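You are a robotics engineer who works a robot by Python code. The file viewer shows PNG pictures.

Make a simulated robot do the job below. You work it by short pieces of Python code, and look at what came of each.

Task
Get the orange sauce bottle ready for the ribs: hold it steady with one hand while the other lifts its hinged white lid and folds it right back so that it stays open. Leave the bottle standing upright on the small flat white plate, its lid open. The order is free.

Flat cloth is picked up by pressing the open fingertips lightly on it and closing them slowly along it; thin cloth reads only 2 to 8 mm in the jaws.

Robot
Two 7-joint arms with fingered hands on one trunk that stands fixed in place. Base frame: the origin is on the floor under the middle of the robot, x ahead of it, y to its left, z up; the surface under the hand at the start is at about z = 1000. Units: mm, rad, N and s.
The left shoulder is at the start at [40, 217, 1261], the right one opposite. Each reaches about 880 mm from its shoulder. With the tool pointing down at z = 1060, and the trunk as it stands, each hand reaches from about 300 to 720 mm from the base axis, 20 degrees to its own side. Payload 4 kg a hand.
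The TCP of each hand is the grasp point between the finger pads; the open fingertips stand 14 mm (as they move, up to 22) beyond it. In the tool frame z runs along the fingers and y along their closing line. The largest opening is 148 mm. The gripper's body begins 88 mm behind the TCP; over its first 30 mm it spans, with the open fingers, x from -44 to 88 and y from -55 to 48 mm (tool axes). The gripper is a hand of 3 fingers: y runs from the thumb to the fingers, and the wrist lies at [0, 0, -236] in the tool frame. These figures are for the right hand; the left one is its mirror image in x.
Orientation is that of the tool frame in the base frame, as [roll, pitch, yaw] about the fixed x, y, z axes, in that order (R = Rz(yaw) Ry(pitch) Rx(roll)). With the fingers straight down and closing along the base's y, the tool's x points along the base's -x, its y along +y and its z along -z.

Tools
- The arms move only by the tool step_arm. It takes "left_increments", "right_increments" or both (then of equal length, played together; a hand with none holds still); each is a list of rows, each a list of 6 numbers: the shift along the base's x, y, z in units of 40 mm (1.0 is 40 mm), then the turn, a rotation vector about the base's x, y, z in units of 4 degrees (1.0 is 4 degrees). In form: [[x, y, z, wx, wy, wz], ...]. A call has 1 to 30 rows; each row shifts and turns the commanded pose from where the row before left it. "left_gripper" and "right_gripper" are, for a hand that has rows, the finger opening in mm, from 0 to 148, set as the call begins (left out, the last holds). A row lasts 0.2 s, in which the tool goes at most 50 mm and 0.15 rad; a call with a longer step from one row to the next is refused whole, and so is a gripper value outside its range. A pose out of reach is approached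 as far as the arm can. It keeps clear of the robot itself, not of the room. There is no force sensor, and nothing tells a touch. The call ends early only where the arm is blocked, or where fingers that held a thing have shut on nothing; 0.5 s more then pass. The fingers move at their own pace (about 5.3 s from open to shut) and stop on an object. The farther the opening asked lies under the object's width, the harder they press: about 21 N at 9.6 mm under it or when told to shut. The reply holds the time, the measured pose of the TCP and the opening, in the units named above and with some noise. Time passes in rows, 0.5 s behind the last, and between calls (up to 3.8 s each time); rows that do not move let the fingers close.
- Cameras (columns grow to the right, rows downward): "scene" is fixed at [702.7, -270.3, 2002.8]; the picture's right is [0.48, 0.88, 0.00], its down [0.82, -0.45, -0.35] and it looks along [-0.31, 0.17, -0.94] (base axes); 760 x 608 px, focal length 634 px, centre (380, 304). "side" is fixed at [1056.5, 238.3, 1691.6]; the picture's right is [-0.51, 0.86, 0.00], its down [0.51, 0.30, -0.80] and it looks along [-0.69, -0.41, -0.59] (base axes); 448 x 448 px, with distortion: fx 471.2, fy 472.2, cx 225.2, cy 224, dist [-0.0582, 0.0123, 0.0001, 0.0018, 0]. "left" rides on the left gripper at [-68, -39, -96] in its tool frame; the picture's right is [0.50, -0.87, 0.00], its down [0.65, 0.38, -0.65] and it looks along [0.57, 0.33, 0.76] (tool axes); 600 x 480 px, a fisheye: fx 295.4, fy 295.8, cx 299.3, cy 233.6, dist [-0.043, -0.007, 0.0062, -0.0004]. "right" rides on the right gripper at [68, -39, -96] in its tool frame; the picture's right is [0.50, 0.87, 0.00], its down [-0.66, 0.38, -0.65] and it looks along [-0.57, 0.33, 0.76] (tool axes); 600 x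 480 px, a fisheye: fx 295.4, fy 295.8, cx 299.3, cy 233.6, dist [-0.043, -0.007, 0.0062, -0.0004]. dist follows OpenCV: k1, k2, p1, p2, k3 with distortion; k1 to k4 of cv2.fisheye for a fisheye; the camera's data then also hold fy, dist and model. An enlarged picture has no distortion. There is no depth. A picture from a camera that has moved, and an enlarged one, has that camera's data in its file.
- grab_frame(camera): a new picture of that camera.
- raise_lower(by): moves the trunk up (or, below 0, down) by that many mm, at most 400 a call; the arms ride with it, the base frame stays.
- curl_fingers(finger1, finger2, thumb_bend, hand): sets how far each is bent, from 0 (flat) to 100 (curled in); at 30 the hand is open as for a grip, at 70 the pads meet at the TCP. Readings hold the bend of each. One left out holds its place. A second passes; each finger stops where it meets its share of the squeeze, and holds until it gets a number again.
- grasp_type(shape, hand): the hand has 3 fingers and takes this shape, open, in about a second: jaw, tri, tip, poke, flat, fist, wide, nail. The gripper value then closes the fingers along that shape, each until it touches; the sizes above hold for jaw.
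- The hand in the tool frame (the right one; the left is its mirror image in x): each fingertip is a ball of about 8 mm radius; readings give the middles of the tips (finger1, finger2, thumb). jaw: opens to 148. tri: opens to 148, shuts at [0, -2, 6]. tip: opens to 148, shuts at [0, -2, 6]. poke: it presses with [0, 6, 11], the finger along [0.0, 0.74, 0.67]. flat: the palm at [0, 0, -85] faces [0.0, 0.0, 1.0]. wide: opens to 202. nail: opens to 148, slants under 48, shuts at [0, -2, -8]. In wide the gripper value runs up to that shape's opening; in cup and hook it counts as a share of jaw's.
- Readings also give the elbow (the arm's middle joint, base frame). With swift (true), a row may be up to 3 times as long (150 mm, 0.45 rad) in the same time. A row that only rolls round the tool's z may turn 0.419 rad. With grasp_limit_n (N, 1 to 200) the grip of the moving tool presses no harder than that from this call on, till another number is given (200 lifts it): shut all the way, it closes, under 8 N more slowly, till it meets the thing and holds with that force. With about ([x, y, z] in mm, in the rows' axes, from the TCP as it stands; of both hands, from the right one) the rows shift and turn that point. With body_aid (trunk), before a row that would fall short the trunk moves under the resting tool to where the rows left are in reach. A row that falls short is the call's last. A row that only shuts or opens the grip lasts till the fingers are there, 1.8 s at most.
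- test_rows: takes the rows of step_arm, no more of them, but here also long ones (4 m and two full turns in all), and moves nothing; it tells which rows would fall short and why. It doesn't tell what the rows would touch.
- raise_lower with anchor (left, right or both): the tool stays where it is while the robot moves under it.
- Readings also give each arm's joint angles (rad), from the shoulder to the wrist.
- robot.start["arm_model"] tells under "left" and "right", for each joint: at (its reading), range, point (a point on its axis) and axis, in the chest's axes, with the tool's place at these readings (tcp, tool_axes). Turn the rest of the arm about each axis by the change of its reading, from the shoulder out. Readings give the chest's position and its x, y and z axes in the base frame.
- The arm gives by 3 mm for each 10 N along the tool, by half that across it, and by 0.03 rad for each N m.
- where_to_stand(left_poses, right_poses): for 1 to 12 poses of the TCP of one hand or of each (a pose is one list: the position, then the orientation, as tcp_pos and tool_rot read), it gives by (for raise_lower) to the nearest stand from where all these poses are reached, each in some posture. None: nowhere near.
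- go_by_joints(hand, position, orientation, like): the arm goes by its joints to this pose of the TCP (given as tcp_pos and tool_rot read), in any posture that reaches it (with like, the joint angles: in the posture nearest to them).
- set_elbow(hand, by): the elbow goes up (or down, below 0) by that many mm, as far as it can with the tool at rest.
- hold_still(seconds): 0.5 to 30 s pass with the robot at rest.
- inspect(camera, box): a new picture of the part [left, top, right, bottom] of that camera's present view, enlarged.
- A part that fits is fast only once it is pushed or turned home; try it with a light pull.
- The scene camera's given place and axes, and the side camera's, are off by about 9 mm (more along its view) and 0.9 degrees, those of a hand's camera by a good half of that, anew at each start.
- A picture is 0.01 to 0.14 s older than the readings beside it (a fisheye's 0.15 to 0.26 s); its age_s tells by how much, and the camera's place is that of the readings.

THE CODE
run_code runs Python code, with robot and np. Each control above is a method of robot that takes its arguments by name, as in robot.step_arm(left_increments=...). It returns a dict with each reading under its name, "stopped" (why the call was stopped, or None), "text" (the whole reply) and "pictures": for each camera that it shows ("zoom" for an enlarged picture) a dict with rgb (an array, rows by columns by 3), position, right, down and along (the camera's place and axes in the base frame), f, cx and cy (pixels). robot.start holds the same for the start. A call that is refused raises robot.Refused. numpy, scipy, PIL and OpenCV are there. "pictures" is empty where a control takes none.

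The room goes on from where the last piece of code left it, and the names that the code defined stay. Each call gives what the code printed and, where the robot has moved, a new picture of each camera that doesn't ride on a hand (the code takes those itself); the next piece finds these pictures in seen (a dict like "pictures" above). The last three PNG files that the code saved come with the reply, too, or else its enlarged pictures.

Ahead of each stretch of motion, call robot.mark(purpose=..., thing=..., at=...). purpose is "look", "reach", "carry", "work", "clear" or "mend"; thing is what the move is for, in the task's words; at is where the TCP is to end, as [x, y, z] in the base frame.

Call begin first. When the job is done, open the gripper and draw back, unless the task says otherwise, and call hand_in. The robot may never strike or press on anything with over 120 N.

Request:
begin()

```text
The code runs in /workdir/runs/start0.
t: 0.0
left_tcp_pos: [445.9, 78.6, 1415.9]
left_tool_rot: [-3.141, -0.001, -3.141]
left_opening: 147.9
left_shape: jaw
left_bend: [30.0, 30.0, 30.0]
left_fingertips: [[-71.2, 40.3, 5.9], [71.2, 41.7, 5.9], [0.7, -81.8, 5.3]]
left_joint angles: [2.525, 0.213, -1.951, 1.133, -1.567, 2.368, -1.587]
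left_elbow: [257.7, 267.2, 1551.5]
right_tcp_pos: [395.2, -327.9, 1372.8]
right_tool_rot: [3.14, 0.002, 3.141]
right_opening: 147.9
right_shape: jaw
right_bend: [30.0, 30.0, 30.0]
right_fingertips: [[71.2, 41.3, 5.6], [-71.0, 41.1, 5.9], [-0.2, -82.5, 5.8]]
right_joint angles: [-0.297, 2.433, 0.714, 1.541, -1.534, 2.222, 1.293]
right_elbow: [144.8, -439.3, 1535.6]
trunk travel left (down, up): [-431.0, 75.0]
chest position: [4.7, -0.3, 1259.1]
chest axes: [[1.0, 0.0, -0.0037], [0.0, 1.0, 0.0011], [0.0037, -0.0011, 1.0]]
at 0 s; pictures: scene, side
```

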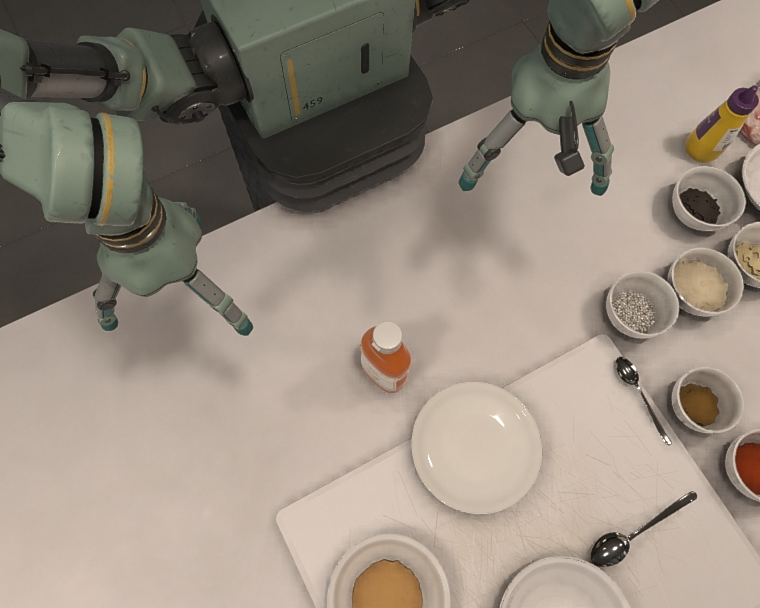

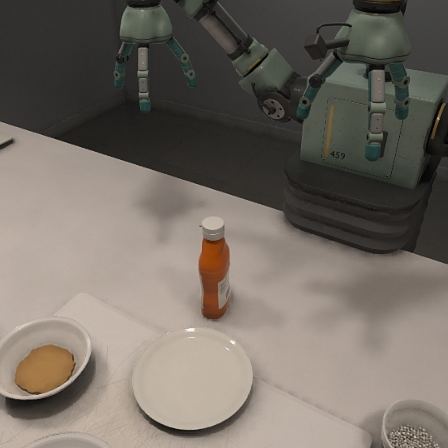

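```python
from PIL import Image
import json
print(robot.start.keys())
print(robot.start['arm_model'])
print([m for m in dir(robot) if not m.startswith('_')])
def save(p,name): Image.fromarray(p['rgb']).save(name)
z1=robot.inspect(camera='scene',box=[335,305,435,405]); 
z2=robot.inspect(camera='side',box=[175,205,250,280])
z3=robot.inspect(camera='side',box=[150,205,280,335])
for z in (z1,z2,z3):
    p=z['pictures']['zoom']; print({k:v for k,v in p.items() if k!='rgb'}, p['rgb'].shape)
save(z1['pictures']['zoom'],'a.png');save(z2['pictures']['zoom'],'b.png');save(z3['pictures']['zoom'],'c.png')
for k,p in robot.start['pictures'].items(): print({k:v for k,v in p.items() if k!='rgb'})
```

```text
dict_keys(['stopped', 'text', 't', 'left_tcp_pos', 'left_tool_rot', 'left_opening', 'left_shape', 'left_bend', 'left_fingertips', 'left_joint angles', 'left_elbow', 'right_tcp_pos', 'right_tool_rot', 'right_opening', 'right_shape', 'right_bend', 'right_fingertips', 'right_joint angles', 'right_elbow', 'trunk travel left (down, up)', 'chest position', 'chest axes', 'pictures', 'arm_model'])
{'left': {'at': [2.52584, 0.2131, -1.95145, 1.13307, -1.56713, 2.36806, -1.5865], 'range': [[-1.15192, 2.96706], [-0.40143, 2.56563], [-2.56563, 2.56563], [0.03491, 2.51327], [-2.86234, 2.86234], [-2.86234, 2.86234], [-3.00197, 3.00197]], 'point': [[35.4, 147.8, 0.8], [35.4, 218.0, 0.7], [96.9, 241.2, 88.3], [253.1, 268.2, 291.2], [317.8, 220.5, 339.6], [434.0, 82.3, 394.8], [434.4, 82.1, 339.8]], 'axis': [[0.0, -1.0, 0.0011], [-0.8184, 0.0006, 0.5747], [-0.5617, -0.2124, -0.7997], [0.7147, 0.3624, -0.5982], [-0.6156, 0.732, -0.2921], [-0.0181, 0.8669, 0.4982], [-0.0068, 0.0021, 1.0]], 'slides': [False, False, False, False, False, False, False], 'tcp': [435.7, 81.8, 159.1], 'tool_axes': [[-1.0,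 -0.0012, -0.0068], [-0.0012, 1.0, -0.0021], [0.0068, -0.0021, -1.0]]}, 'right': {'at': [-0.29706, 2.43281, 0.71471, 1.54147, -1.53432, 2.22128, 1.29399], 'range': [[-1.15192, 2.96706], [-0.40143, 2.56563], [-2.56563, 2.56563], [0.03491, 2.51327], [-2.86234, 2.86234], [-2.86234, 2.86234], [-3.00197, 3.00197]], 'point': [[35.4, -145.0, 1.1], [35.4, -215.1, 1.2], [59.5, -286.4, 80.9], [141.0, -437.6, 272.6], [222.7, -415.1, 313.0], [383.7, -324.7, 352.7], [384.1, -324.7, 297.7]], 'axis': [[0.0, -1.0, 0.0011], [-0.9572, 0.0003, 0.2893], [0.2196, -0.6501, 0.7274], [-0.4851, 0.5741, 0.6596], [0.8525, 0.4785, 0.2105], [0.2426, 0.8324, -0.4983], [0.0077, 0.0, -1.0]], 'slides': [False, False, False, False, False, False, False], 'tcp': [385.5, -324.7, 117.0], 'tool_axes': [[-1.0, 0.0026, -0.0077], [0.0026, 1.0, 0.0], [0.0077, 0.0, -1.0]]}}
['Refused', 'start']
{'position': array([ 702.7, -270.3, 2002.8]), 'right': array([0.48  , 0.8773, 0.    ]), 'down': array([ 0.8224, -0.45  , -0.3481]), 'along': array([-0.3054,  0.1671, -0.9375]), 'f': 3856.7, 'cx': 349.6, 'cy': -6.1, 'age_s': 0.066} (608, 760, 3)
{'position': array([1056.5,  238.3, 1691.6]), 'right': array([-0.5113,  0.8594,  0.    ]), 'down': array([ 0.5104,  0.3037, -0.8046]), 'along': array([-0.6914, -0.4114, -0.5939]), 'f': 2813.0, 'cx': 300.1, 'cy': 113.7, 'age_s': 0.095} (448, 448, 3)
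{'position': array([1056.5,  238.3, 1691.6]), 'right': array([-0.5113,  0.8594,  0.    ]), 'down': array([ 0.5104,  0.3037, -0.8046]), 'along': array([-0.6914, -0.4114, -0.5939]), 'f': 1616.6, 'cx': 259.3, 'cy': 65.6, 'age_s': 0.095} (448, 448, 3)
{'position': array([ 702.7, -270.3, 2002.8]), 'right': array([0.48  , 0.8773, 0.    ]), 'down': array([ 0.8224, -0.45  , -0.3481]), 'along': array([-0.3054,  0.1671, -0.9375]), 'f': 634.3, 'cx': 380.0, 'cy': 304.0, 'age_s': 0.066}
{'position': array([ 328.2, -366.5, 1468.8]), 'right': array([-0.4971,  0.8677,  0.0017]), 'down': array([0.6567, 0.375 , 0.6542]), 'along': array([ 0.5671,  0.3264, -0.7563]), 'f': 295.4, 'cx': 299.3, 'cy': 233.6, 'fy': 295.8, 'dist': array([-0.043 , -0.007 ,  0.0062, -0.0004]), 'model': 'fisheye', 'age_s': 0.242}
{'position': array([ 513.6,   38.4, 1511.6]), 'right': array([-4.992e-01, -8.665e-01,  6.000e-04]), 'down': array([-0.6555,  0.3781,  0.6538]), 'along': array([-0.5667,  0.3259, -0.7568]), 'f': 295.4, 'cx': 299.3, 'cy': 233.6, 'fy': 295.8, 'dist': array([-0.043 , -0.007 ,  0.0062, -0.0004]), 'model': 'fisheye', 'age_s': 0.25}
{'position': array([1056.5,  238.3, 1691.6]), 'right': array([-0.5113,  0.8594,  0.    ]), 'down': array([ 0.5104,  0.3037, -0.8046]), 'along': array([-0.6914, -0.4114, -0.5939]), 'f': 471.2, 'cx': 225.2, 'cy': 224.0, 'fy': 472.2, 'dist': array([-0.0582,  0.0123,  0.0001,  0.0018,  0.    ]), 'model': 'radial', 'age_s': 0.095}
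at 0 s; pictures: a.png, b.png, c.png
```

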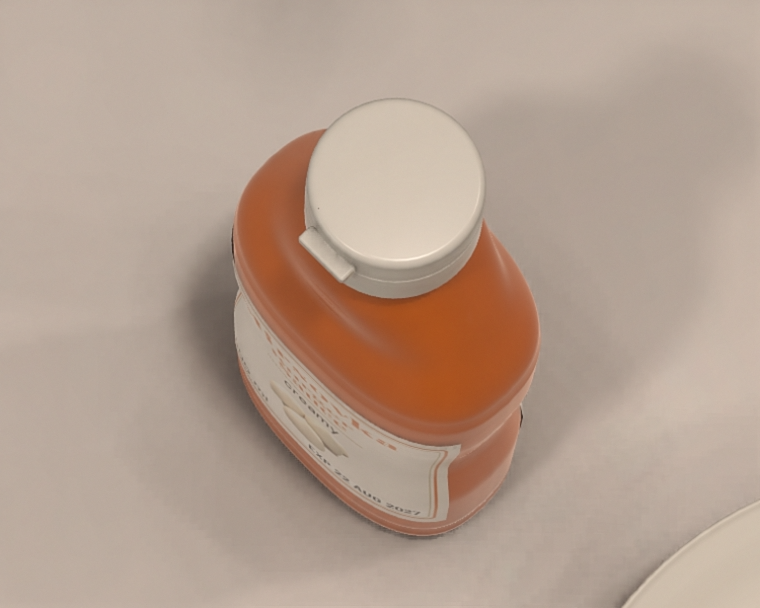

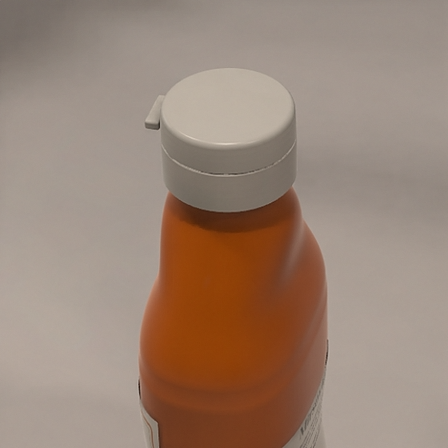

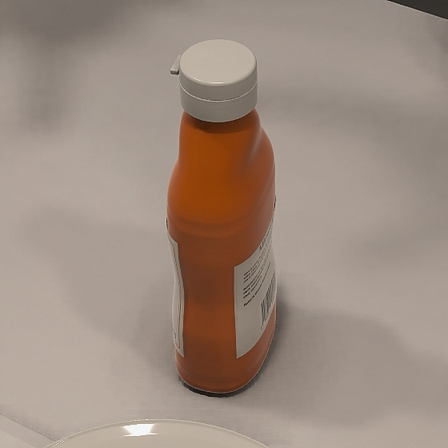

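```python
L=robot.grab_frame(camera='left')['pictures']['left']; R_=robot.grab_frame(camera='right')['pictures']['right']
save(L,'a.png');save(R_,'b.png')
z4=robot.inspect(camera='side',box=[193,212,233,252]);save(z4['pictures']['zoom'],'c.png')
```

```text
at 0 s; pictures: a.png, b.png, c.png
```

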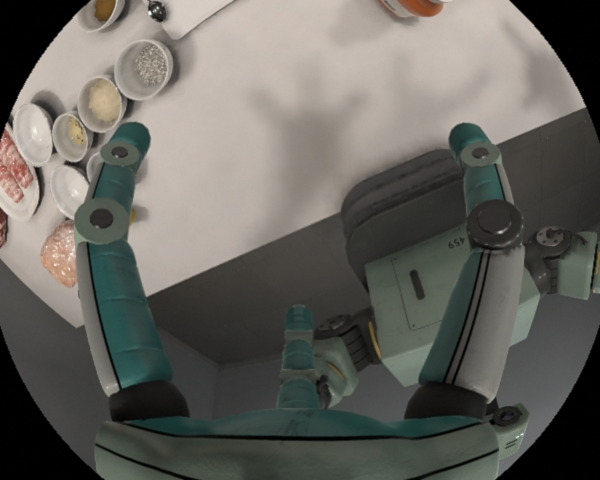

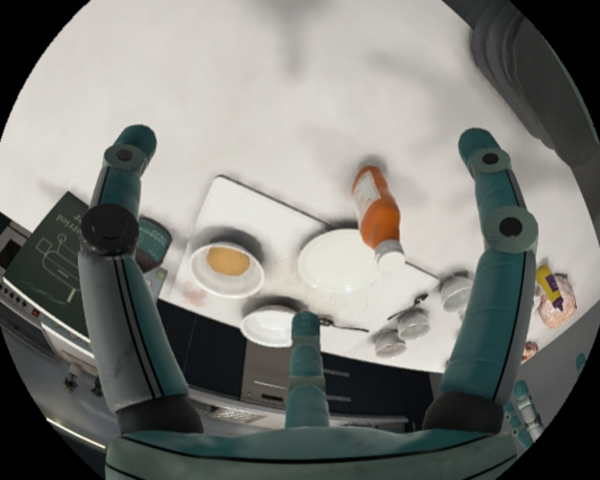

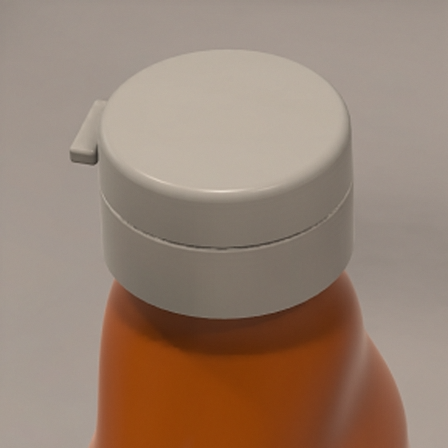

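```python
z5=robot.inspect(camera='right',box=[320,155,440,275]);save(z5['pictures']['zoom'],'a.png')
z6=robot.inspect(camera='right',box=[365,230,415,280]);save(z6['pictures']['zoom'],'b.png')
z7=robot.inspect(camera='scene',box=[362,315,412,365]);save(z7['pictures']['zoom'],'c.png')
for z in (z4,z5,z6,z7):
    p=z['pictures']['zoom']; print({k:v for k,v in p.items() if k!='rgb'}, p['rgb'].shape)
```

```text
{'position': array([1056.5,  238.3, 1691.6]), 'right': array([-0.5113,  0.8594,  0.    ]), 'down': array([ 0.5104,  0.3037, -0.8046]), 'along': array([-0.6914, -0.4114, -0.5939]), 'f': 5263.4, 'cx': 360.4, 'cy': 134.9, 'age_s': 0.095} (448, 448, 3)
{'position': array([ 328.2, -366.5, 1468.8]), 'right': array([-0.4971,  0.8677,  0.0017]), 'down': array([0.6567, 0.375 , 0.6542]), 'along': array([ 0.5671,  0.3264, -0.7563]), 'f': 1280.3, 'cx': -90.1, 'cy': 393.3, 'age_s': 0.242} (600, 600, 3)
{'position': array([ 328.2, -366.5, 1468.8]), 'right': array([-0.4971,  0.8677,  0.0017]), 'down': array([0.6567, 0.375 , 0.6542]), 'along': array([ 0.5671,  0.3264, -0.7563]), 'f': 2238.3, 'cx': -424.8, 'cy': 126.0, 'age_s': 0.242} (600, 600, 3)
{'position': array([ 702.7, -270.3, 2002.8]), 'right': array([0.48  , 0.8773, 0.    ]), 'down': array([ 0.8224, -0.45  , -0.3481]), 'along': array([-0.3054,  0.1671, -0.9375]), 'f': 7713.4, 'cx': 294.9, 'cy': -133.8, 'age_s': 0.066} (608, 760, 3)
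at 0 s; pictures: a.png, b.png, c.png
```

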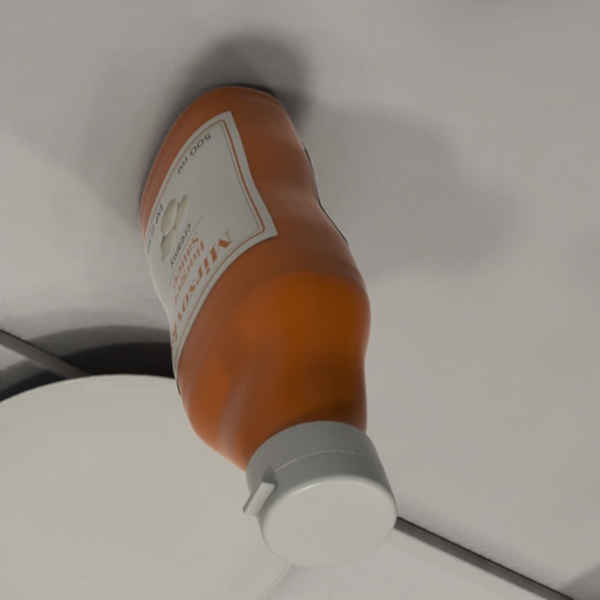

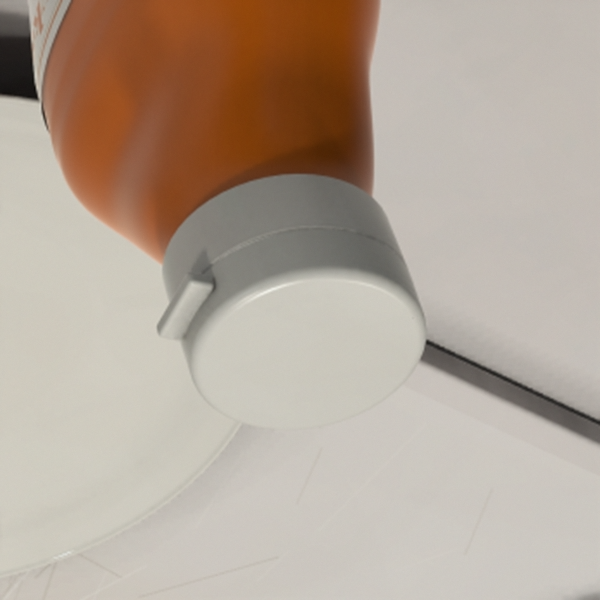

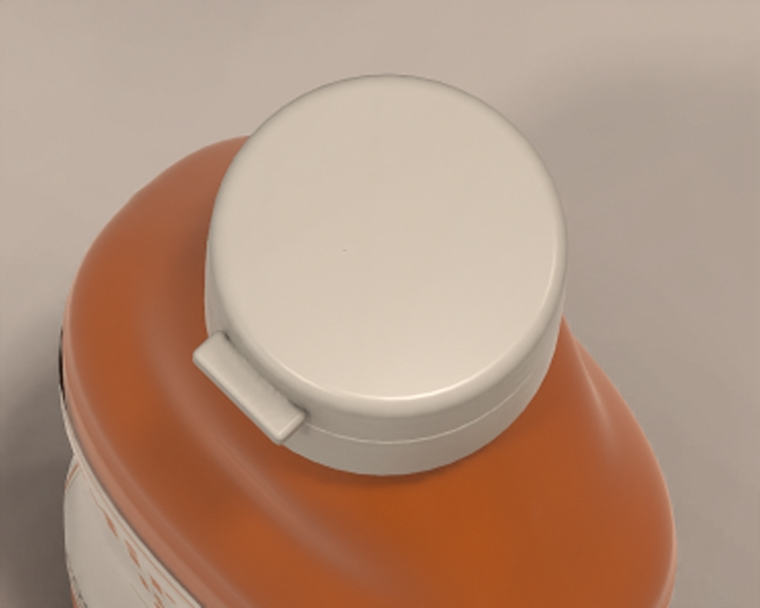

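```python
import cv2
from scipy.spatial.transform import Rotation as Rot
np.set_printoptions(precision=2,suppress=True,linewidth=150)
def ray(p,u,v):
    fy=p.get('fy',p['f'])
    K=np.array([[p['f'],0,p['cx']],[0,fy,p['cy']],[0,0,1.]])
    if p.get('model')=='fisheye':
        x,y=cv2.fisheye.undistortPoints(np.array([[[u,v]]],float),K,np.array(p['dist'],float))[0,0]
    elif p.get('model')=='radial':
        x,y=cv2.undistortPoints(np.array([[[u,v]]],float),K,np.array(p['dist'],float))[0,0]
    else: x,y=(u-p['cx'])/p['f'],(v-p['cy'])/fy
    d=x*p['right']+y*p['down']+p['along']
    return np.array(p['position'],float),d/np.linalg.norm(d)
def proj(p,X):
    X=np.atleast_2d(np.array(X,float))-p['position']
    c=np.stack([X@p['right'],X@p['down'],X@p['along']],1)
    fy=p.get('fy',p['f'])
    K=np.array([[p['f'],0,p['cx']],[0,fy,p['cy']],[0,0,1.]])
    if p.get('model')=='fisheye':
        return cv2.fisheye.projectPoints(c[None],np.zeros(3),np.zeros(3),K,np.array(p['dist'],float))[0][0]
    d=np.array(p['dist'],float) if p.get('model')=='radial' else np.zeros(5)
    return cv2.projectPoints(c,np.zeros(3),np.zeros(3),K,d)[0][:,0]
def tri(obs):
    A=np.zeros((3,3));b=np.zeros(3);rs=[]
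    for p,u,v in obs:
        o,d=ray(p,u,v);M=np.eye(3)-np.outer(d,d);A+=M;b+=M@o;rs.append((o,M))
    X=np.linalg.solve(A,b)
    return X,[M@(X-o) for o,M in rs]
def onz(p,u,v,z):
    o,d=ray(p,u,v);return o+d*(z-o[2])/d[2]
Z=lambda z:z['pictures']['zoom']
print(tri([(Z(z7),388,238),(Z(z4),226,121),(Z(z6),306,352)]))
print(tri([(Z(z7),388,238),(Z(z4),226,121)]))
print(tri([(Z(z7),388,238),(Z(z6),306,352)]))
print(tri([(Z(z4),226,121),(Z(z6),306,352)]))
S=robot.start['pictures']['scene'];D=robot.start['pictures']['side']
def tips(r,h):
    Rm=Rot.from_euler('xyz',r[h+'_tool_rot']).as_matrix()
    return np.array(r[h+'_tcp_pos'])+np.array(r[h+'_fingertips'])@Rm.T
for h in('left','right'):
    T=tips(robot.start,h);print(h,T,proj(S,T),proj(D,T))
```

```text
(array([ 494.  , -129.97, 1208.77]), [array([ 7.52, 10.59, -0.32]), array([-0.13, -9.06,  6.8 ]), array([-7.39, -1.53, -6.48])])
(array([ 477.74, -134.57, 1185.13]), [array([-1.97,  1.93,  0.85]), array([ 1.97, -1.93, -0.85])])
(array([ 491.6 , -143.29, 1230.11]), [array([-0.53,  0.66,  0.25]), array([ 0.53, -0.66, -0.25])])
(array([ 504.47, -118.39, 1208.11]), [array([ 2.36, -2.58, -0.81]), array([-2.36,  2.58,  0.81])])
left [[ 517.07  118.94 1409.9 ]
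 [ 374.67  120.25 1410.05]
 [ 445.24   -3.2  1410.65]] [[616.26 190.32]
 [542.88  93.62]
 [483.55 186.38]] [[363.09 156.31]
 [393.32 116.87]
 [296.8  115.24]]
right [[ 324.04 -286.55 1367.12]
 [ 466.24 -286.83 1367.11]
 [ 395.36 -410.39 1366.87]] [[204.61 229.89]
 [257.98 336.65]
 [122.69 334.12]] [[186.09  84.37]
 [139.56 109.28]
 [113.58  84.6 ]]
at 0 s; pictures: none, as the robot has not moved
```

```python
def tipzooms(r,cam,hands=('left','right'),half=25):
    P=robot.start['pictures'][cam];out=[]
    H,W=P['rgb'].shape[:2]
    for h in hands:
        T=tips(r,h)
        for i,t in enumerate(T):
            u,v=proj(P,t)[0]
            u=min(max(u,half),W-half);v=min(max(v,half),H-half)
            z=Z(robot.inspect(camera=cam,box=[int(u-half),int(v-half),int(u+half),int(v+half)]))
            out.append((h,i,t,z))
    return out
def mosaic(lst,name,sz=400,cols=3):
    ims=[]
    for h,i,t,z in lst:
        u,v=proj(z,t)[0]
        im=z['rgb'].copy()
        rr=8*z['f']/((t-z['position'])@z['along'])
        cv2.circle(im,(int(u),int(v)),int(rr),(255,0,0),1)
        H,W=im.shape[:2]
        x0=(W-sz)//2;y0=(H-sz)//2
        ims.append(im[y0:y0+sz,x0:x0+sz]);print(h,i,u-x0,v-y0,rr,x0,y0)
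    while len(ims)%cols: ims.append(np.zeros_like(ims[0]))
    Image.fromarray(np.vstack([np.hstack(ims[k:k+cols]) for k in range(0,len(ims),cols)])).save(name)
ts=tipzooms(robot.start,'scene',half=50);td=tipzooms(robot.start,'side',half=30)
mosaic(ts,'a.png');mosaic(td,'b.png')
```

```text
left 0 201.6131301796213 201.91293899600248 45.53551107652264 180 104
left 1 205.33445776453357 203.74328551650478 42.78397118048215 180 104
left 2 203.38126168227592 202.23874103045864 45.47991870810994 180 104
right 0 203.66838924261924 205.39717567101064 43.5246973327597 180 104
right 1 205.88068309151004 203.94658126509438 46.36743672012967 180 104
right 2 204.11711165534098 200.730755915063 46.28247005432122 180 104
left 0 199.28096809219755 203.0417783693374 46.94673854038537 24 24
left 1 201.18630998969047 207.64267841952994 39.774369923539886 24 24
left 2 204.93230560680308 202.58503284016172 40.388240106365224 24 24
right 0 201.28277580431512 204.00750581231978 30.195332642869534 24 24
right 1 205.20866292372523 203.08432655688682 33.82495574037323 24 24
right 2 205.6357371452741 205.84999527468972 29.852125177169786 24 24
at 0 s; pictures: a.png, b.png
```

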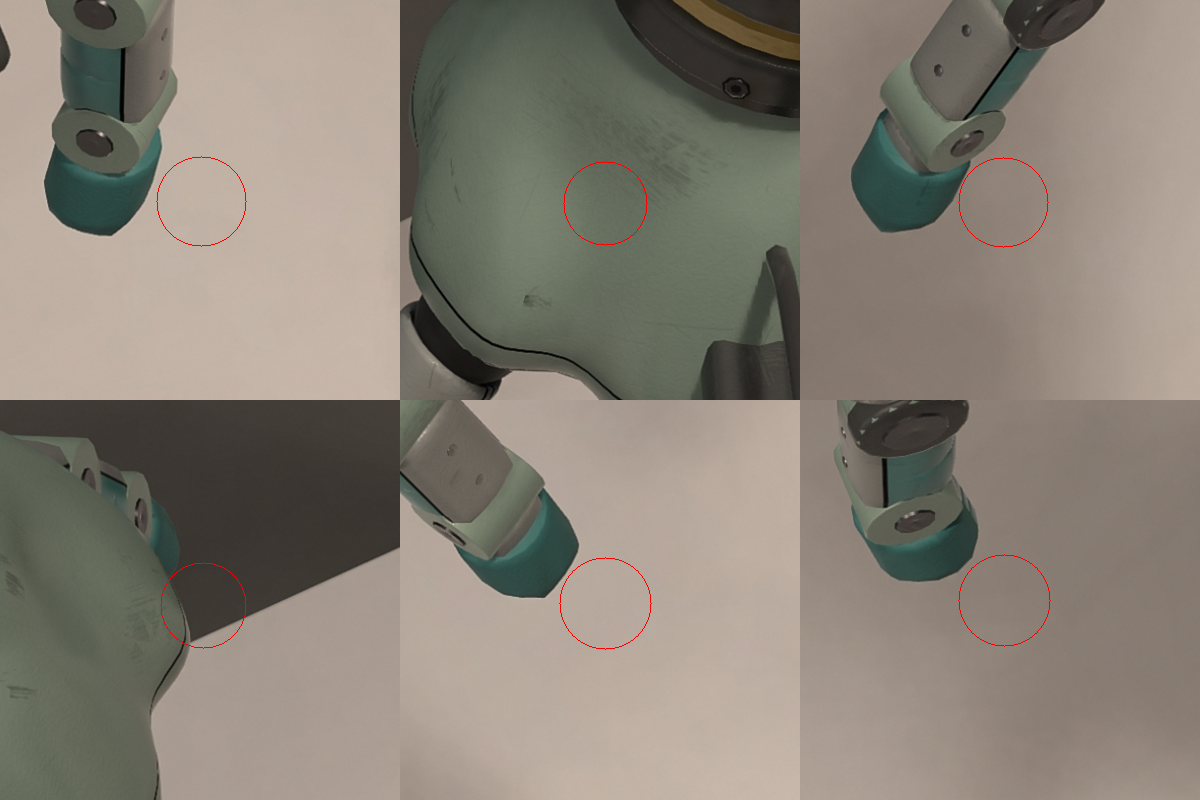

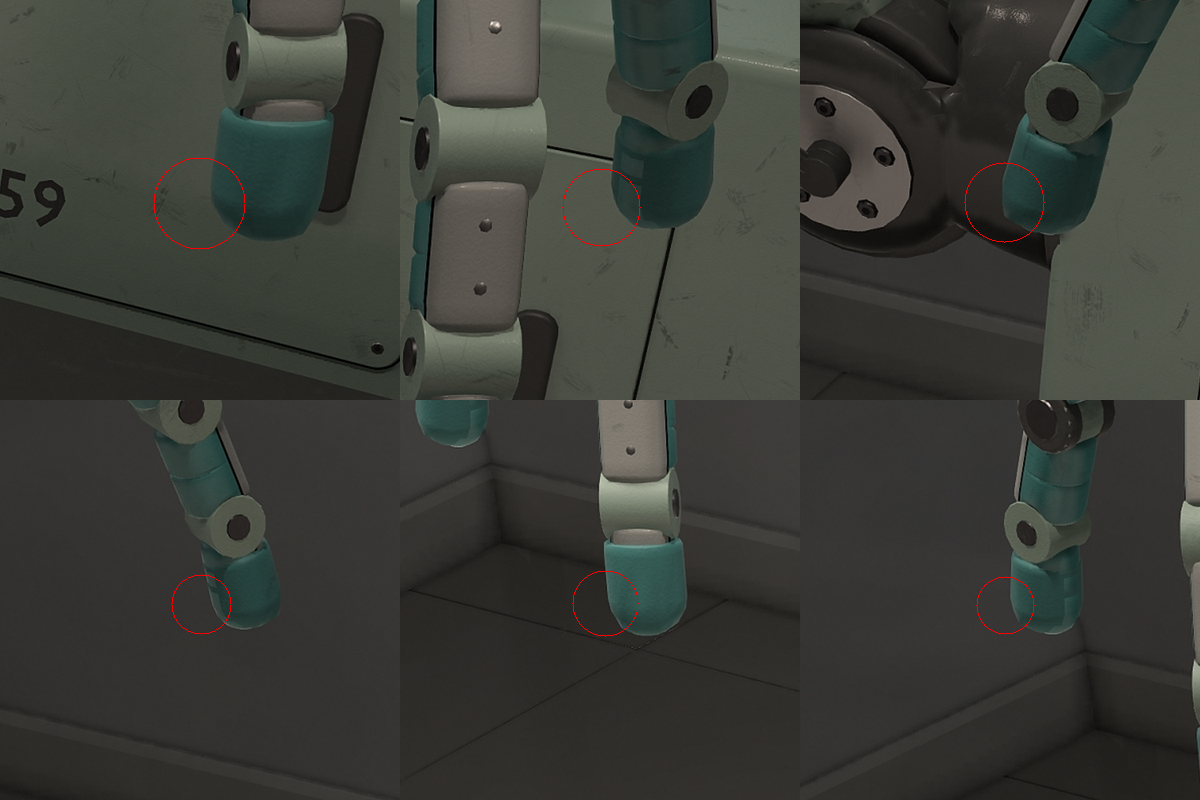

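```python
tr=tipzooms(robot.start,'right',hands=('right',),half=50);tl=tipzooms(robot.start,'left',hands=('left',),half=50)
mosaic(tr+tl,'a.png')
z8=robot.inspect(camera='scene',box=[390,365,565,530]);save(Z(z8),'b.png')
z9=robot.inspect(camera='side',box=[120,305,265,445]);save(Z(z9),'c.png')
```

```text
right 0 130.18292368681256 255.69199537562685 69.59185417190399 100 100
right 1 204.1105319505623 183.3718168825012 69.14151772799637 100 100
right 2 275.2766136033367 255.44175250023943 68.93230274217844 100 100
left 0 276.4105890857885 254.07074583686222 69.12419092557327 100 100
left 1 205.66525499241817 181.78621261819399 68.24387615447247 100 100
left 2 130.46139301971624 251.34917207033374 71.40074664394174 100 100
at 0 s; pictures: a.png, b.png, c.png
```

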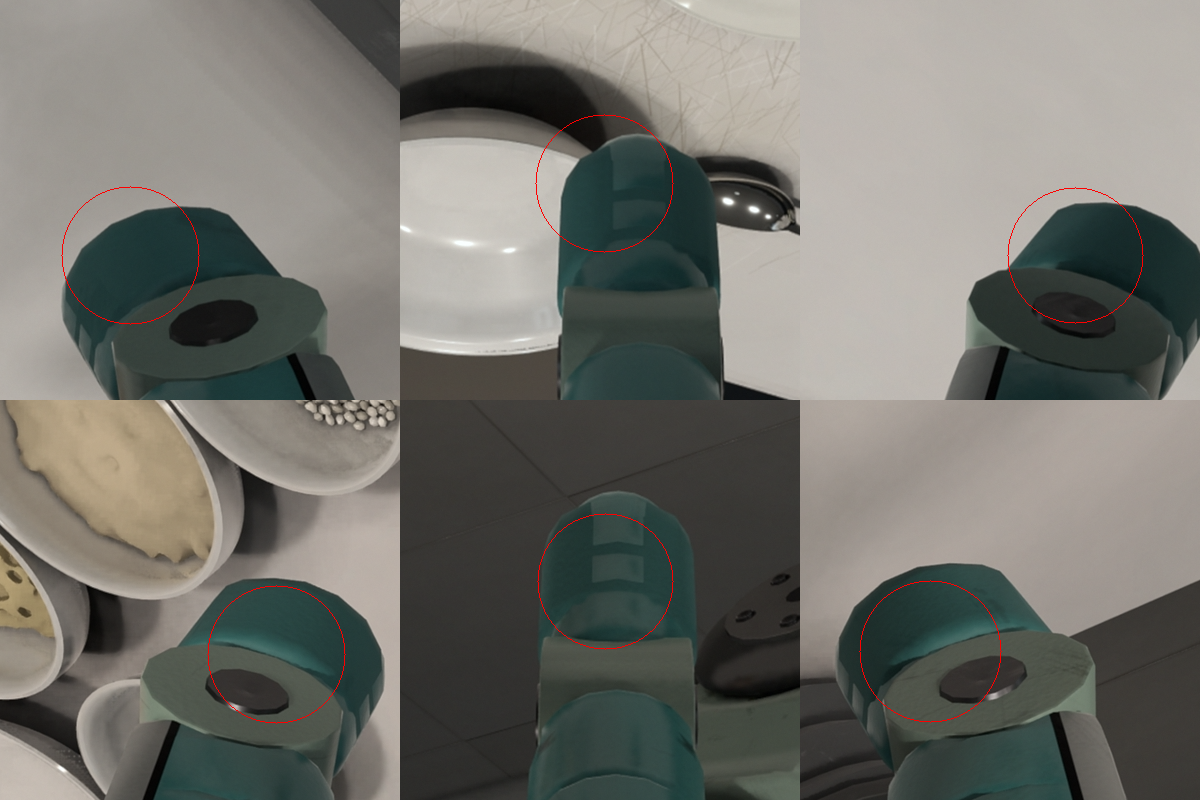

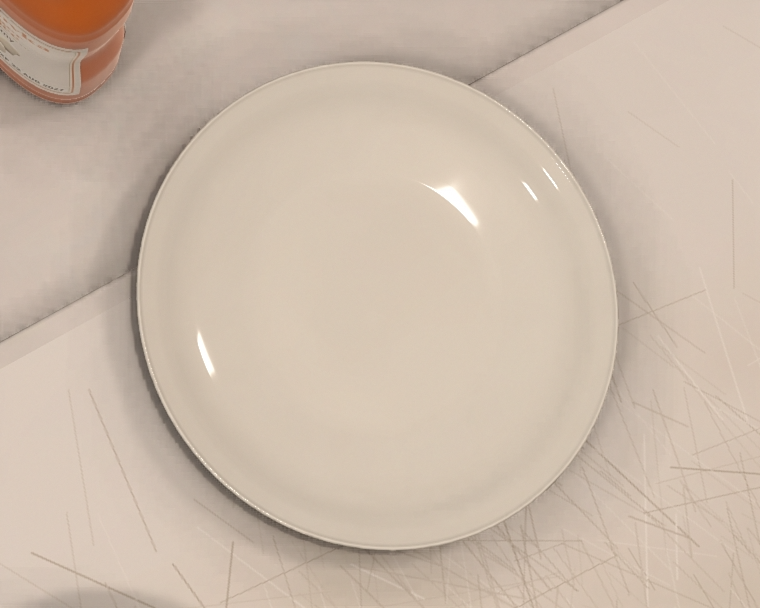

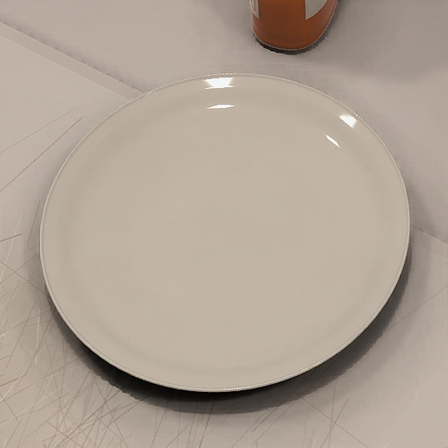

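```python
def zoom(cam,u,v,half): return Z(robot.inspect(camera=cam,box=[int(u-half),int(v-half),int(u+half),int(v+half)]))
def sheet(lst,name,sz=400,cols=3):
    ims=[];outs=[]
    for z in lst:
        im=z['rgb'];H,W=im.shape[:2]
        x0=(W-sz)//2;y0=(H-sz)//2
        q=dict(z);q['rgb']=im[y0:y0+sz,x0:x0+sz];k=len(ims)
        q['cx']=z['cx']-x0+(k%cols)*sz;q['cy']=z['cy']-y0+(k//cols)*sz
        ims.append(q['rgb']);outs.append(q)
    while len(ims)%cols: ims.append(np.zeros_like(ims[0]))
    Image.fromarray(np.vstack([np.hstack(ims[k:k+cols]) for k in range(0,len(ims),cols)])).save(name)
    return outs
cb=sheet([zoom('scene',280,517,40),zoom('side',82,297,30),zoom('right',221,178,30),zoom('scene',602,338,40),zoom('left',172,36,30),zoom('right',438,277,30)],'a.png')
z10=zoom('right',335,262,48);save(z10,'b.png')
bw=sheet([zoom('scene',642,305,65),zoom('left',143,70,52),zoom('side',410,410,38)],'c.png')
```

```text
at 0 s; pictures: a.png, b.png, c.png
```

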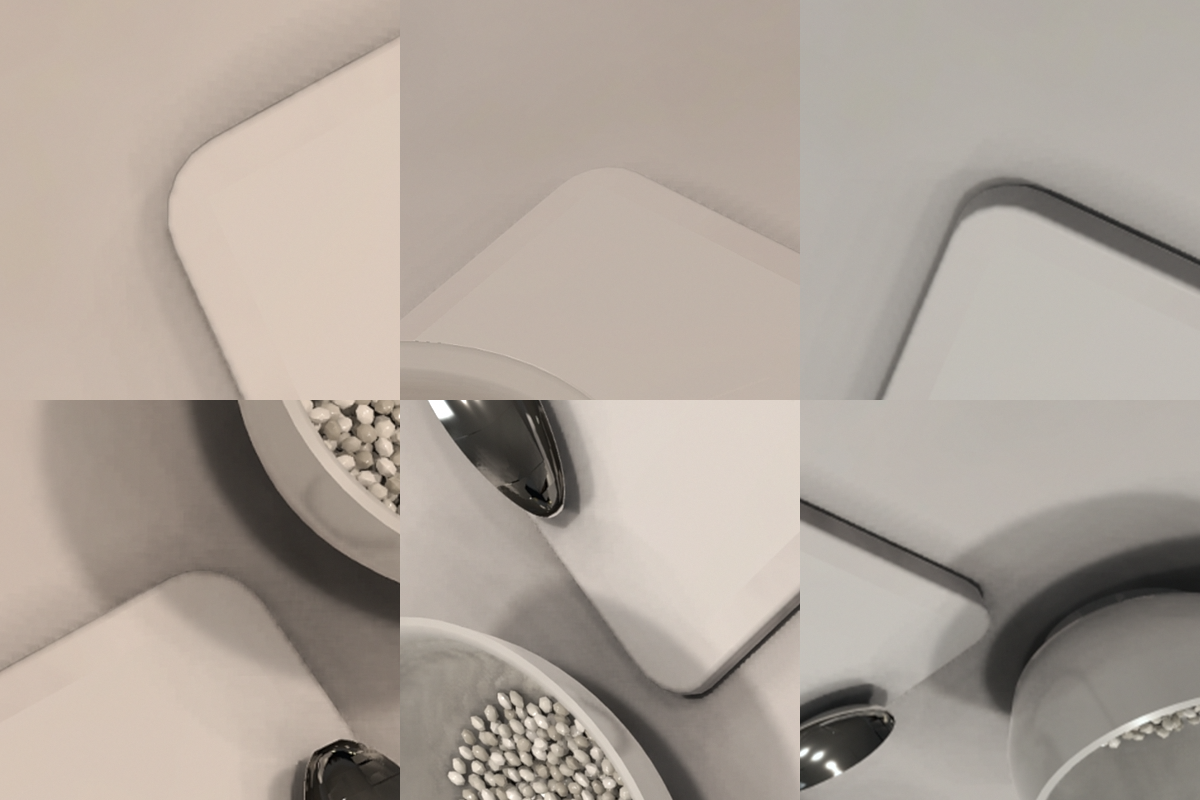

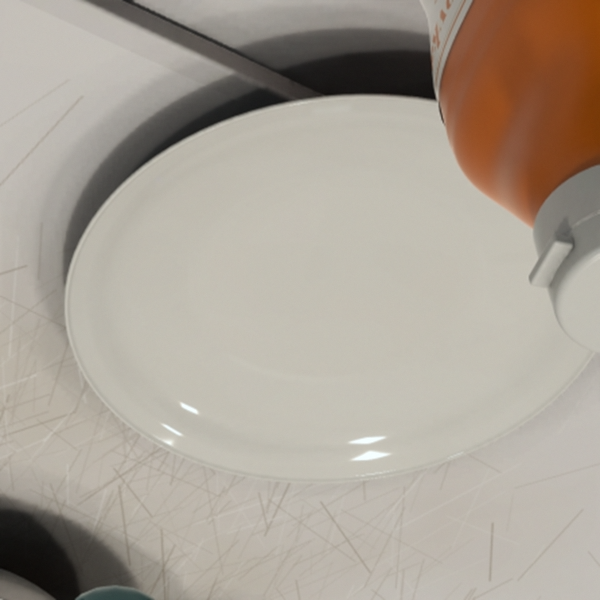

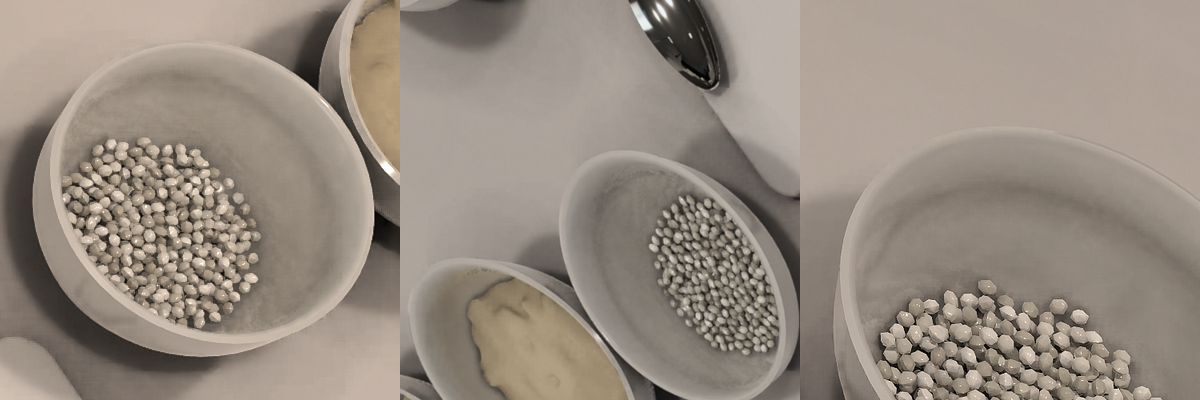

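```python
from scipy.optimize import least_squares
cams=['scene','side','right','left']
corr={c:np.zeros(6) for c in cams}
def fix(p,c,x=None):
    x=corr[c] if x is None else x
    M=np.stack([p['right'],p['down'],p['along']],1)
    q=dict(p);q['position']=p['position']+M@x[:3]
    M2=M@Rot.from_rotvec(x[3:]*np.pi/180).as_matrix()
    q['right'],q['down'],q['along']=M2.T
    return q
known=[] # cam, pic, X, u, v, sigma_mm
for k,(u,v) in {0:(100,190),2:(103,187),4:(123,152),5:(121,136)}.items(): known.append(('scene',ts[k][3],ts[k][2],u+180,v+104,1.2))
for k,(u,v) in enumerate([(269,194),(261,189),(250,194),(245,199),(247,201),(247,204)]): known.append(('side',td[k][3],td[k][2],u+24,v+24,1.0))
for k,(u,v) in enumerate([(171,277),(238,207),(315,273)]): known.append(('right',tr[k][3],tr[k][2],u+100,v+100,1.0))
for k,(u,v) in enumerate([(287,247),(216,163),(141,238)]): known.append(('left',tl[k][3],tl[k][2],u+100,v+100,1.0))
pts={
 'lid':[('scene',Z(z7),388,238),('side',Z(z4),226,121),('right',Z(z6),306,352)],
 'tabA':[('scene',Z(z7),281,440),('side',Z(z4),70,155),('right',Z(z6),160,333)],
 'cb1':[('scene',cb[0],175,181),('side',cb[1],606,167),('right',cb[2],984,208)],
 'cb2':[('scene',cb[3],217,573),('left',cb[4],686,693),('right',cb[5],989,619)],
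}
circ={
 'plate':[('scene',Z(z8),u,v) for u,v in [(365,61),(137,290),(618,320),(390,550),(200,130),(545,138),(540,494),(215,474)]]+
         [('side',Z(z9),u,v) for u,v in [(228,73),(40,240),(410,220),(222,391),(100,122),(350,112),(360,333),(100,355)]]+
         [('right',z10,u,v) for u,v in [(65,305),(360,94),(315,482),(200,131),(500,437),(130,427)]],
 'bowl':[('scene',bw[0],u,v) for u,v in [(190,42),(50,170),(374,210),(235,344)]]+
        [('left',bw[1],u,v) for u,v in [(627,150),(559,225),(787,332),(720,196),(610,352)]]+
        [('side',bw[2],u,v) for u,v in [(1000,126),(839,280),(1150,168),(890,167)]],
}
def ba():
    pn=list(pts);cn=list(circ)
    x0=np.concatenate([corr[c] for c in cams]+[tri([(fix(p,c),u,v) for c,p,u,v in pts[n]])[0] for n in pn]+[np.r_[np.mean([onz(fix(p,c),u,v,1030) for c,p,u,v in circ[n]],0),80] for n in cn])
    def res(x):
        C={c:x[6*i:6*i+6] for i,c in enumerate(cams)};r=[]
        for c in cams:
            s=np.array([7,7,12,.7,.7,.7]) if c in('scene','side') else np.array([3.5,3.5,5,.4,.4,.4])
            r+=list(C[c]/s)
        def e(c,p,X,u,v):
            q=fix(p,c,C[c]);o,d=ray(q,u,v);w=(X-o)-d*((X-o)@d);return w
        for c,p,X,u,v,s in known: r+=list(e(c,p,X,u,v)/s)
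        k=24
        for n in pn:
            for c,p,u,v in pts[n]: r+=list(e(c,p,x[k:k+3],u,v)/(1.2 if n.startswith('cb') else 0.6))
            k+=3
        for n in cn:
            for c,p,u,v in circ[n]:
                Q=onz(fix(p,c,C[c]),u,v,x[k+2]);r.append((np.linalg.norm(Q[:2]-x[k:k+2])-x[k+3])/1.0)
            k+=4
        return np.array(r)
    s=least_squares(res,x0);x=s.x
    cov=np.linalg.inv(s.jac.T@s.jac);sd=np.sqrt(np.diag(cov))
    for i,c in enumerate(cams): corr[c]=x[6*i:6*i+6].copy();print(c,corr[c],sd[6*i:6*i+6])
    k=24;out={}
    for n in pn: out[n]=x[k:k+3];print(n,x[k:k+3],sd[k:k+3]);k+=3
    for n in cn: out[n]=x[k:k+4];print(n,x[k:k+4],sd[k:k+4]);k+=4
    print('cost',s.cost,len(s.fun),np.abs(s.fun).max())
    return out
out=ba()
```

```text
scene [ 7.    1.75 -9.57 -0.47  0.78 -0.79] [2.94 2.95 1.67 0.23 0.21 0.12]
side [ 1.17  0.82  7.84  0.09 -0.84  0.09] [3.03 2.6  2.19 0.19 0.21 0.13]
right [-3.34 -1.1  -0.42  0.59 -0.14 -0.24] [0.8  0.76 0.94 0.17 0.15 0.22]
left [-0.43  1.8  -0.46  0.17 -0.34 -0.17] [1.05 0.88 1.04 0.25 0.29 0.2 ]
lid [ 503.4  -127.96 1205.78] [0.83 0.65 0.89]
tabA [ 516.47 -148.04 1200.11] [0.83 0.66 0.89]
cb1 [ 622.32 -373.52 1013.66] [1.44 1.32 2.  ]
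cb2 [ 620.27  219.57 1015.82] [1.78 2.08 3.11]
plate [ 677.21  -62.05 1034.3    98.92] [1.37 0.92 1.5  0.3 ]
bowl [ 612.72  285.53 1065.43   55.57] [1.61 1.38 2.33 0.44]
cost 22.747016653456875 143 1.7518085675984878
at 0 s; pictures: none, as the robot has not moved
```

```python
P7=fix(Z(z7),'scene');P4=fix(Z(z4),'side');P6=fix(Z(z6),'right');P1=fix(Z(z1),'scene');P3=fix(Z(z3),'side');P5=fix(Z(z5),'right');P2=fix(Z(z2),'side')
print('tabB',tri([(P7,194,353),(P4,95,100),(P6,194,282)]))
print('tabA',tri([(P7,281,438),(P4,70,152),(P6,160,336)]))
def circle(c,r,n=90): 
    a=np.linspace(0,2*np.pi,n);return np.stack([c[0]+r*np.cos(a),c[1]+r*np.sin(a),c[2]+0*a],1)
def draw(p,curves,scale=1):
    im=cv2.resize(p['rgb'],None,fx=scale,fy=scale,interpolation=cv2.INTER_CUBIC)
    cols=[(255,0,0),(0,160,0),(0,0,255),(255,0,255),(0,200,200),(200,200,0)]
    for i,c in enumerate(curves):
        uv=proj(p,c)*scale
        cv2.polylines(im,[np.round(uv*8).astype(np.int32)],False,cols[i%6],1,cv2.LINE_AA,3)
    return im
yaw=np.radians(15.5)
def capcurves(c,yaw,R=20.1):
    e1=np.array([np.cos(yaw),np.sin(yaw),0]);f=np.array([np.sin(yaw),-np.cos(yaw),0]);up=np.array([0,0,1.])
    c=np.array(c)
    tab=lambda dz:np.array([c+a*e1+b*f+dz*up for a,b in[(-7,19),(-7,24),(7,24),(7,19)]])
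    return [circle(c-up*1.5,R),circle(c-up*10.5,R),circle(c-up*26,R),tab(-5),tab(-7.5)]
cc=capcurves([503.4,-128,1206.5],yaw)
Image.fromarray(draw(P7,cc)).save('a.png');Image.fromarray(draw(P4,cc,2)).save('b.png');Image.fromarray(draw(P6,cc,1.5)).save('c.png')
```

```text
tabB (array([ 503.55, -151.89, 1201.16]), [array([ 0.1 , -0.05, -0.03]), array([-0.11,  0.09,  0.06]), array([ 0.01, -0.04, -0.02])])
tabA (array([ 516.5 , -148.04, 1200.74]), [array([ 0.23, -0.11, -0.07]), array([-0.08,  0.  ,  0.09]), array([-0.15,  0.11, -0.01])])
at 0 s; pictures: a.png, b.png, c.png
```

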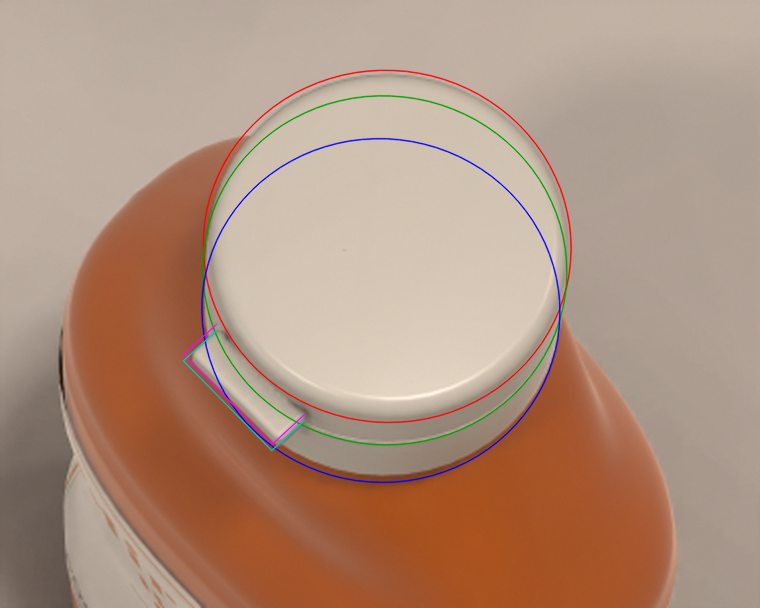

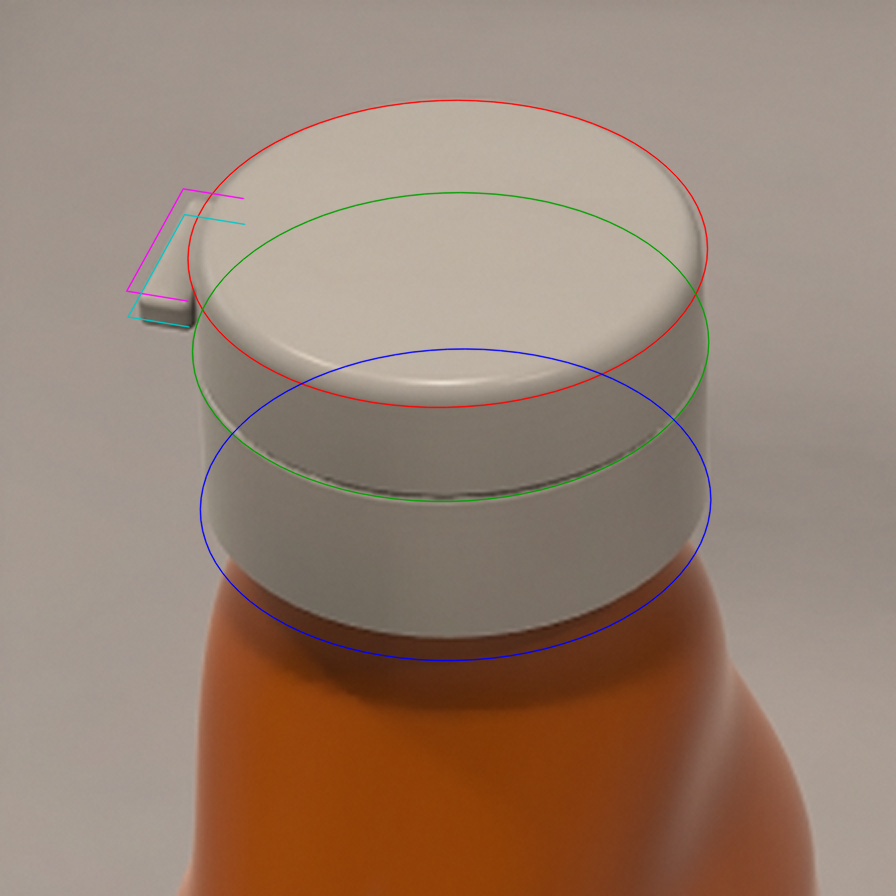

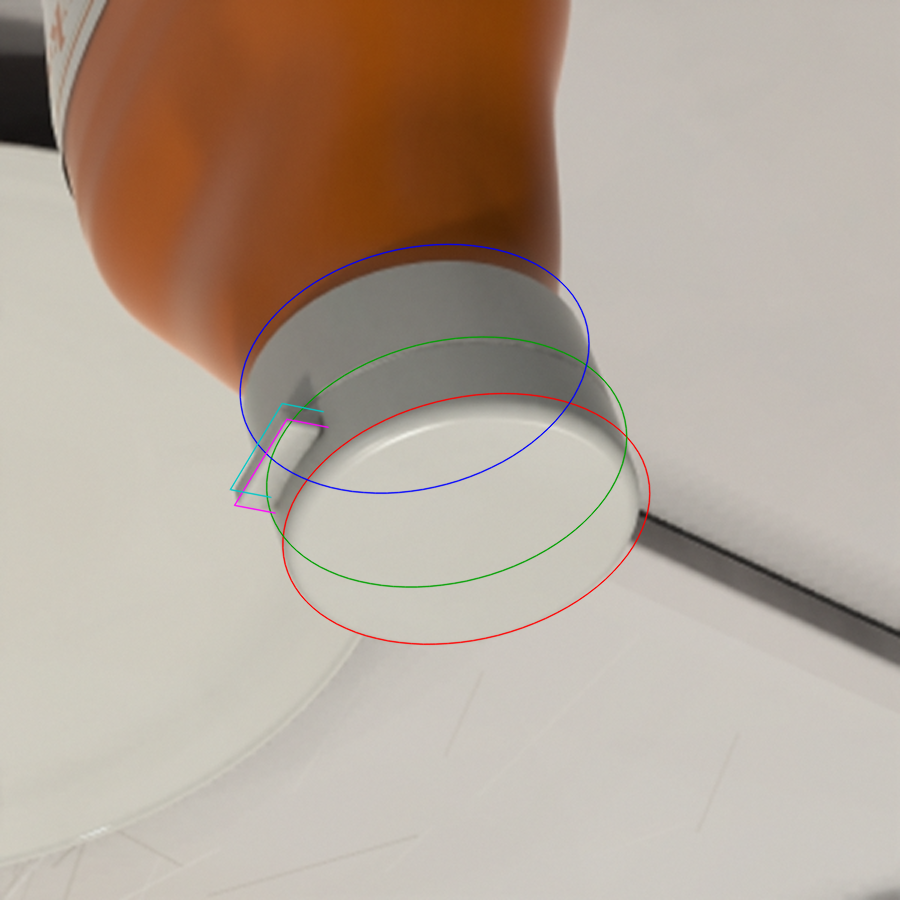

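```python
yaw0=np.radians(16.5);C0=np.array([503.4,-128,1206.])
def sell(c,yaw,a,b,z,n=2.6):
    t=np.linspace(0,2*np.pi,120);x=a*np.sign(np.cos(t))*np.abs(np.cos(t))**(2/n);y=b*np.sign(np.sin(t))*np.abs(np.sin(t))**(2/n)
    return np.stack([c[0]+x*np.cos(yaw)-y*np.sin(yaw),c[1]+x*np.sin(yaw)+y*np.cos(yaw),z+0*t],1)
cc=[sell(C0,yaw0,a,b,z) for a,b,z in[(39,24,1003),(42,26,1025),(37,24,1075),(42,26,1115),(40,25,1140),(19,19,1178)]]
Image.fromarray(draw(P1,cc,1.3)).save('a.png');Image.fromarray(draw(P3,cc,2)).save('b.png');Image.fromarray(draw(P5,cc,1.5)).save('c.png')
```

```text
at 0 s; pictures: a.png, b.png, c.png
```

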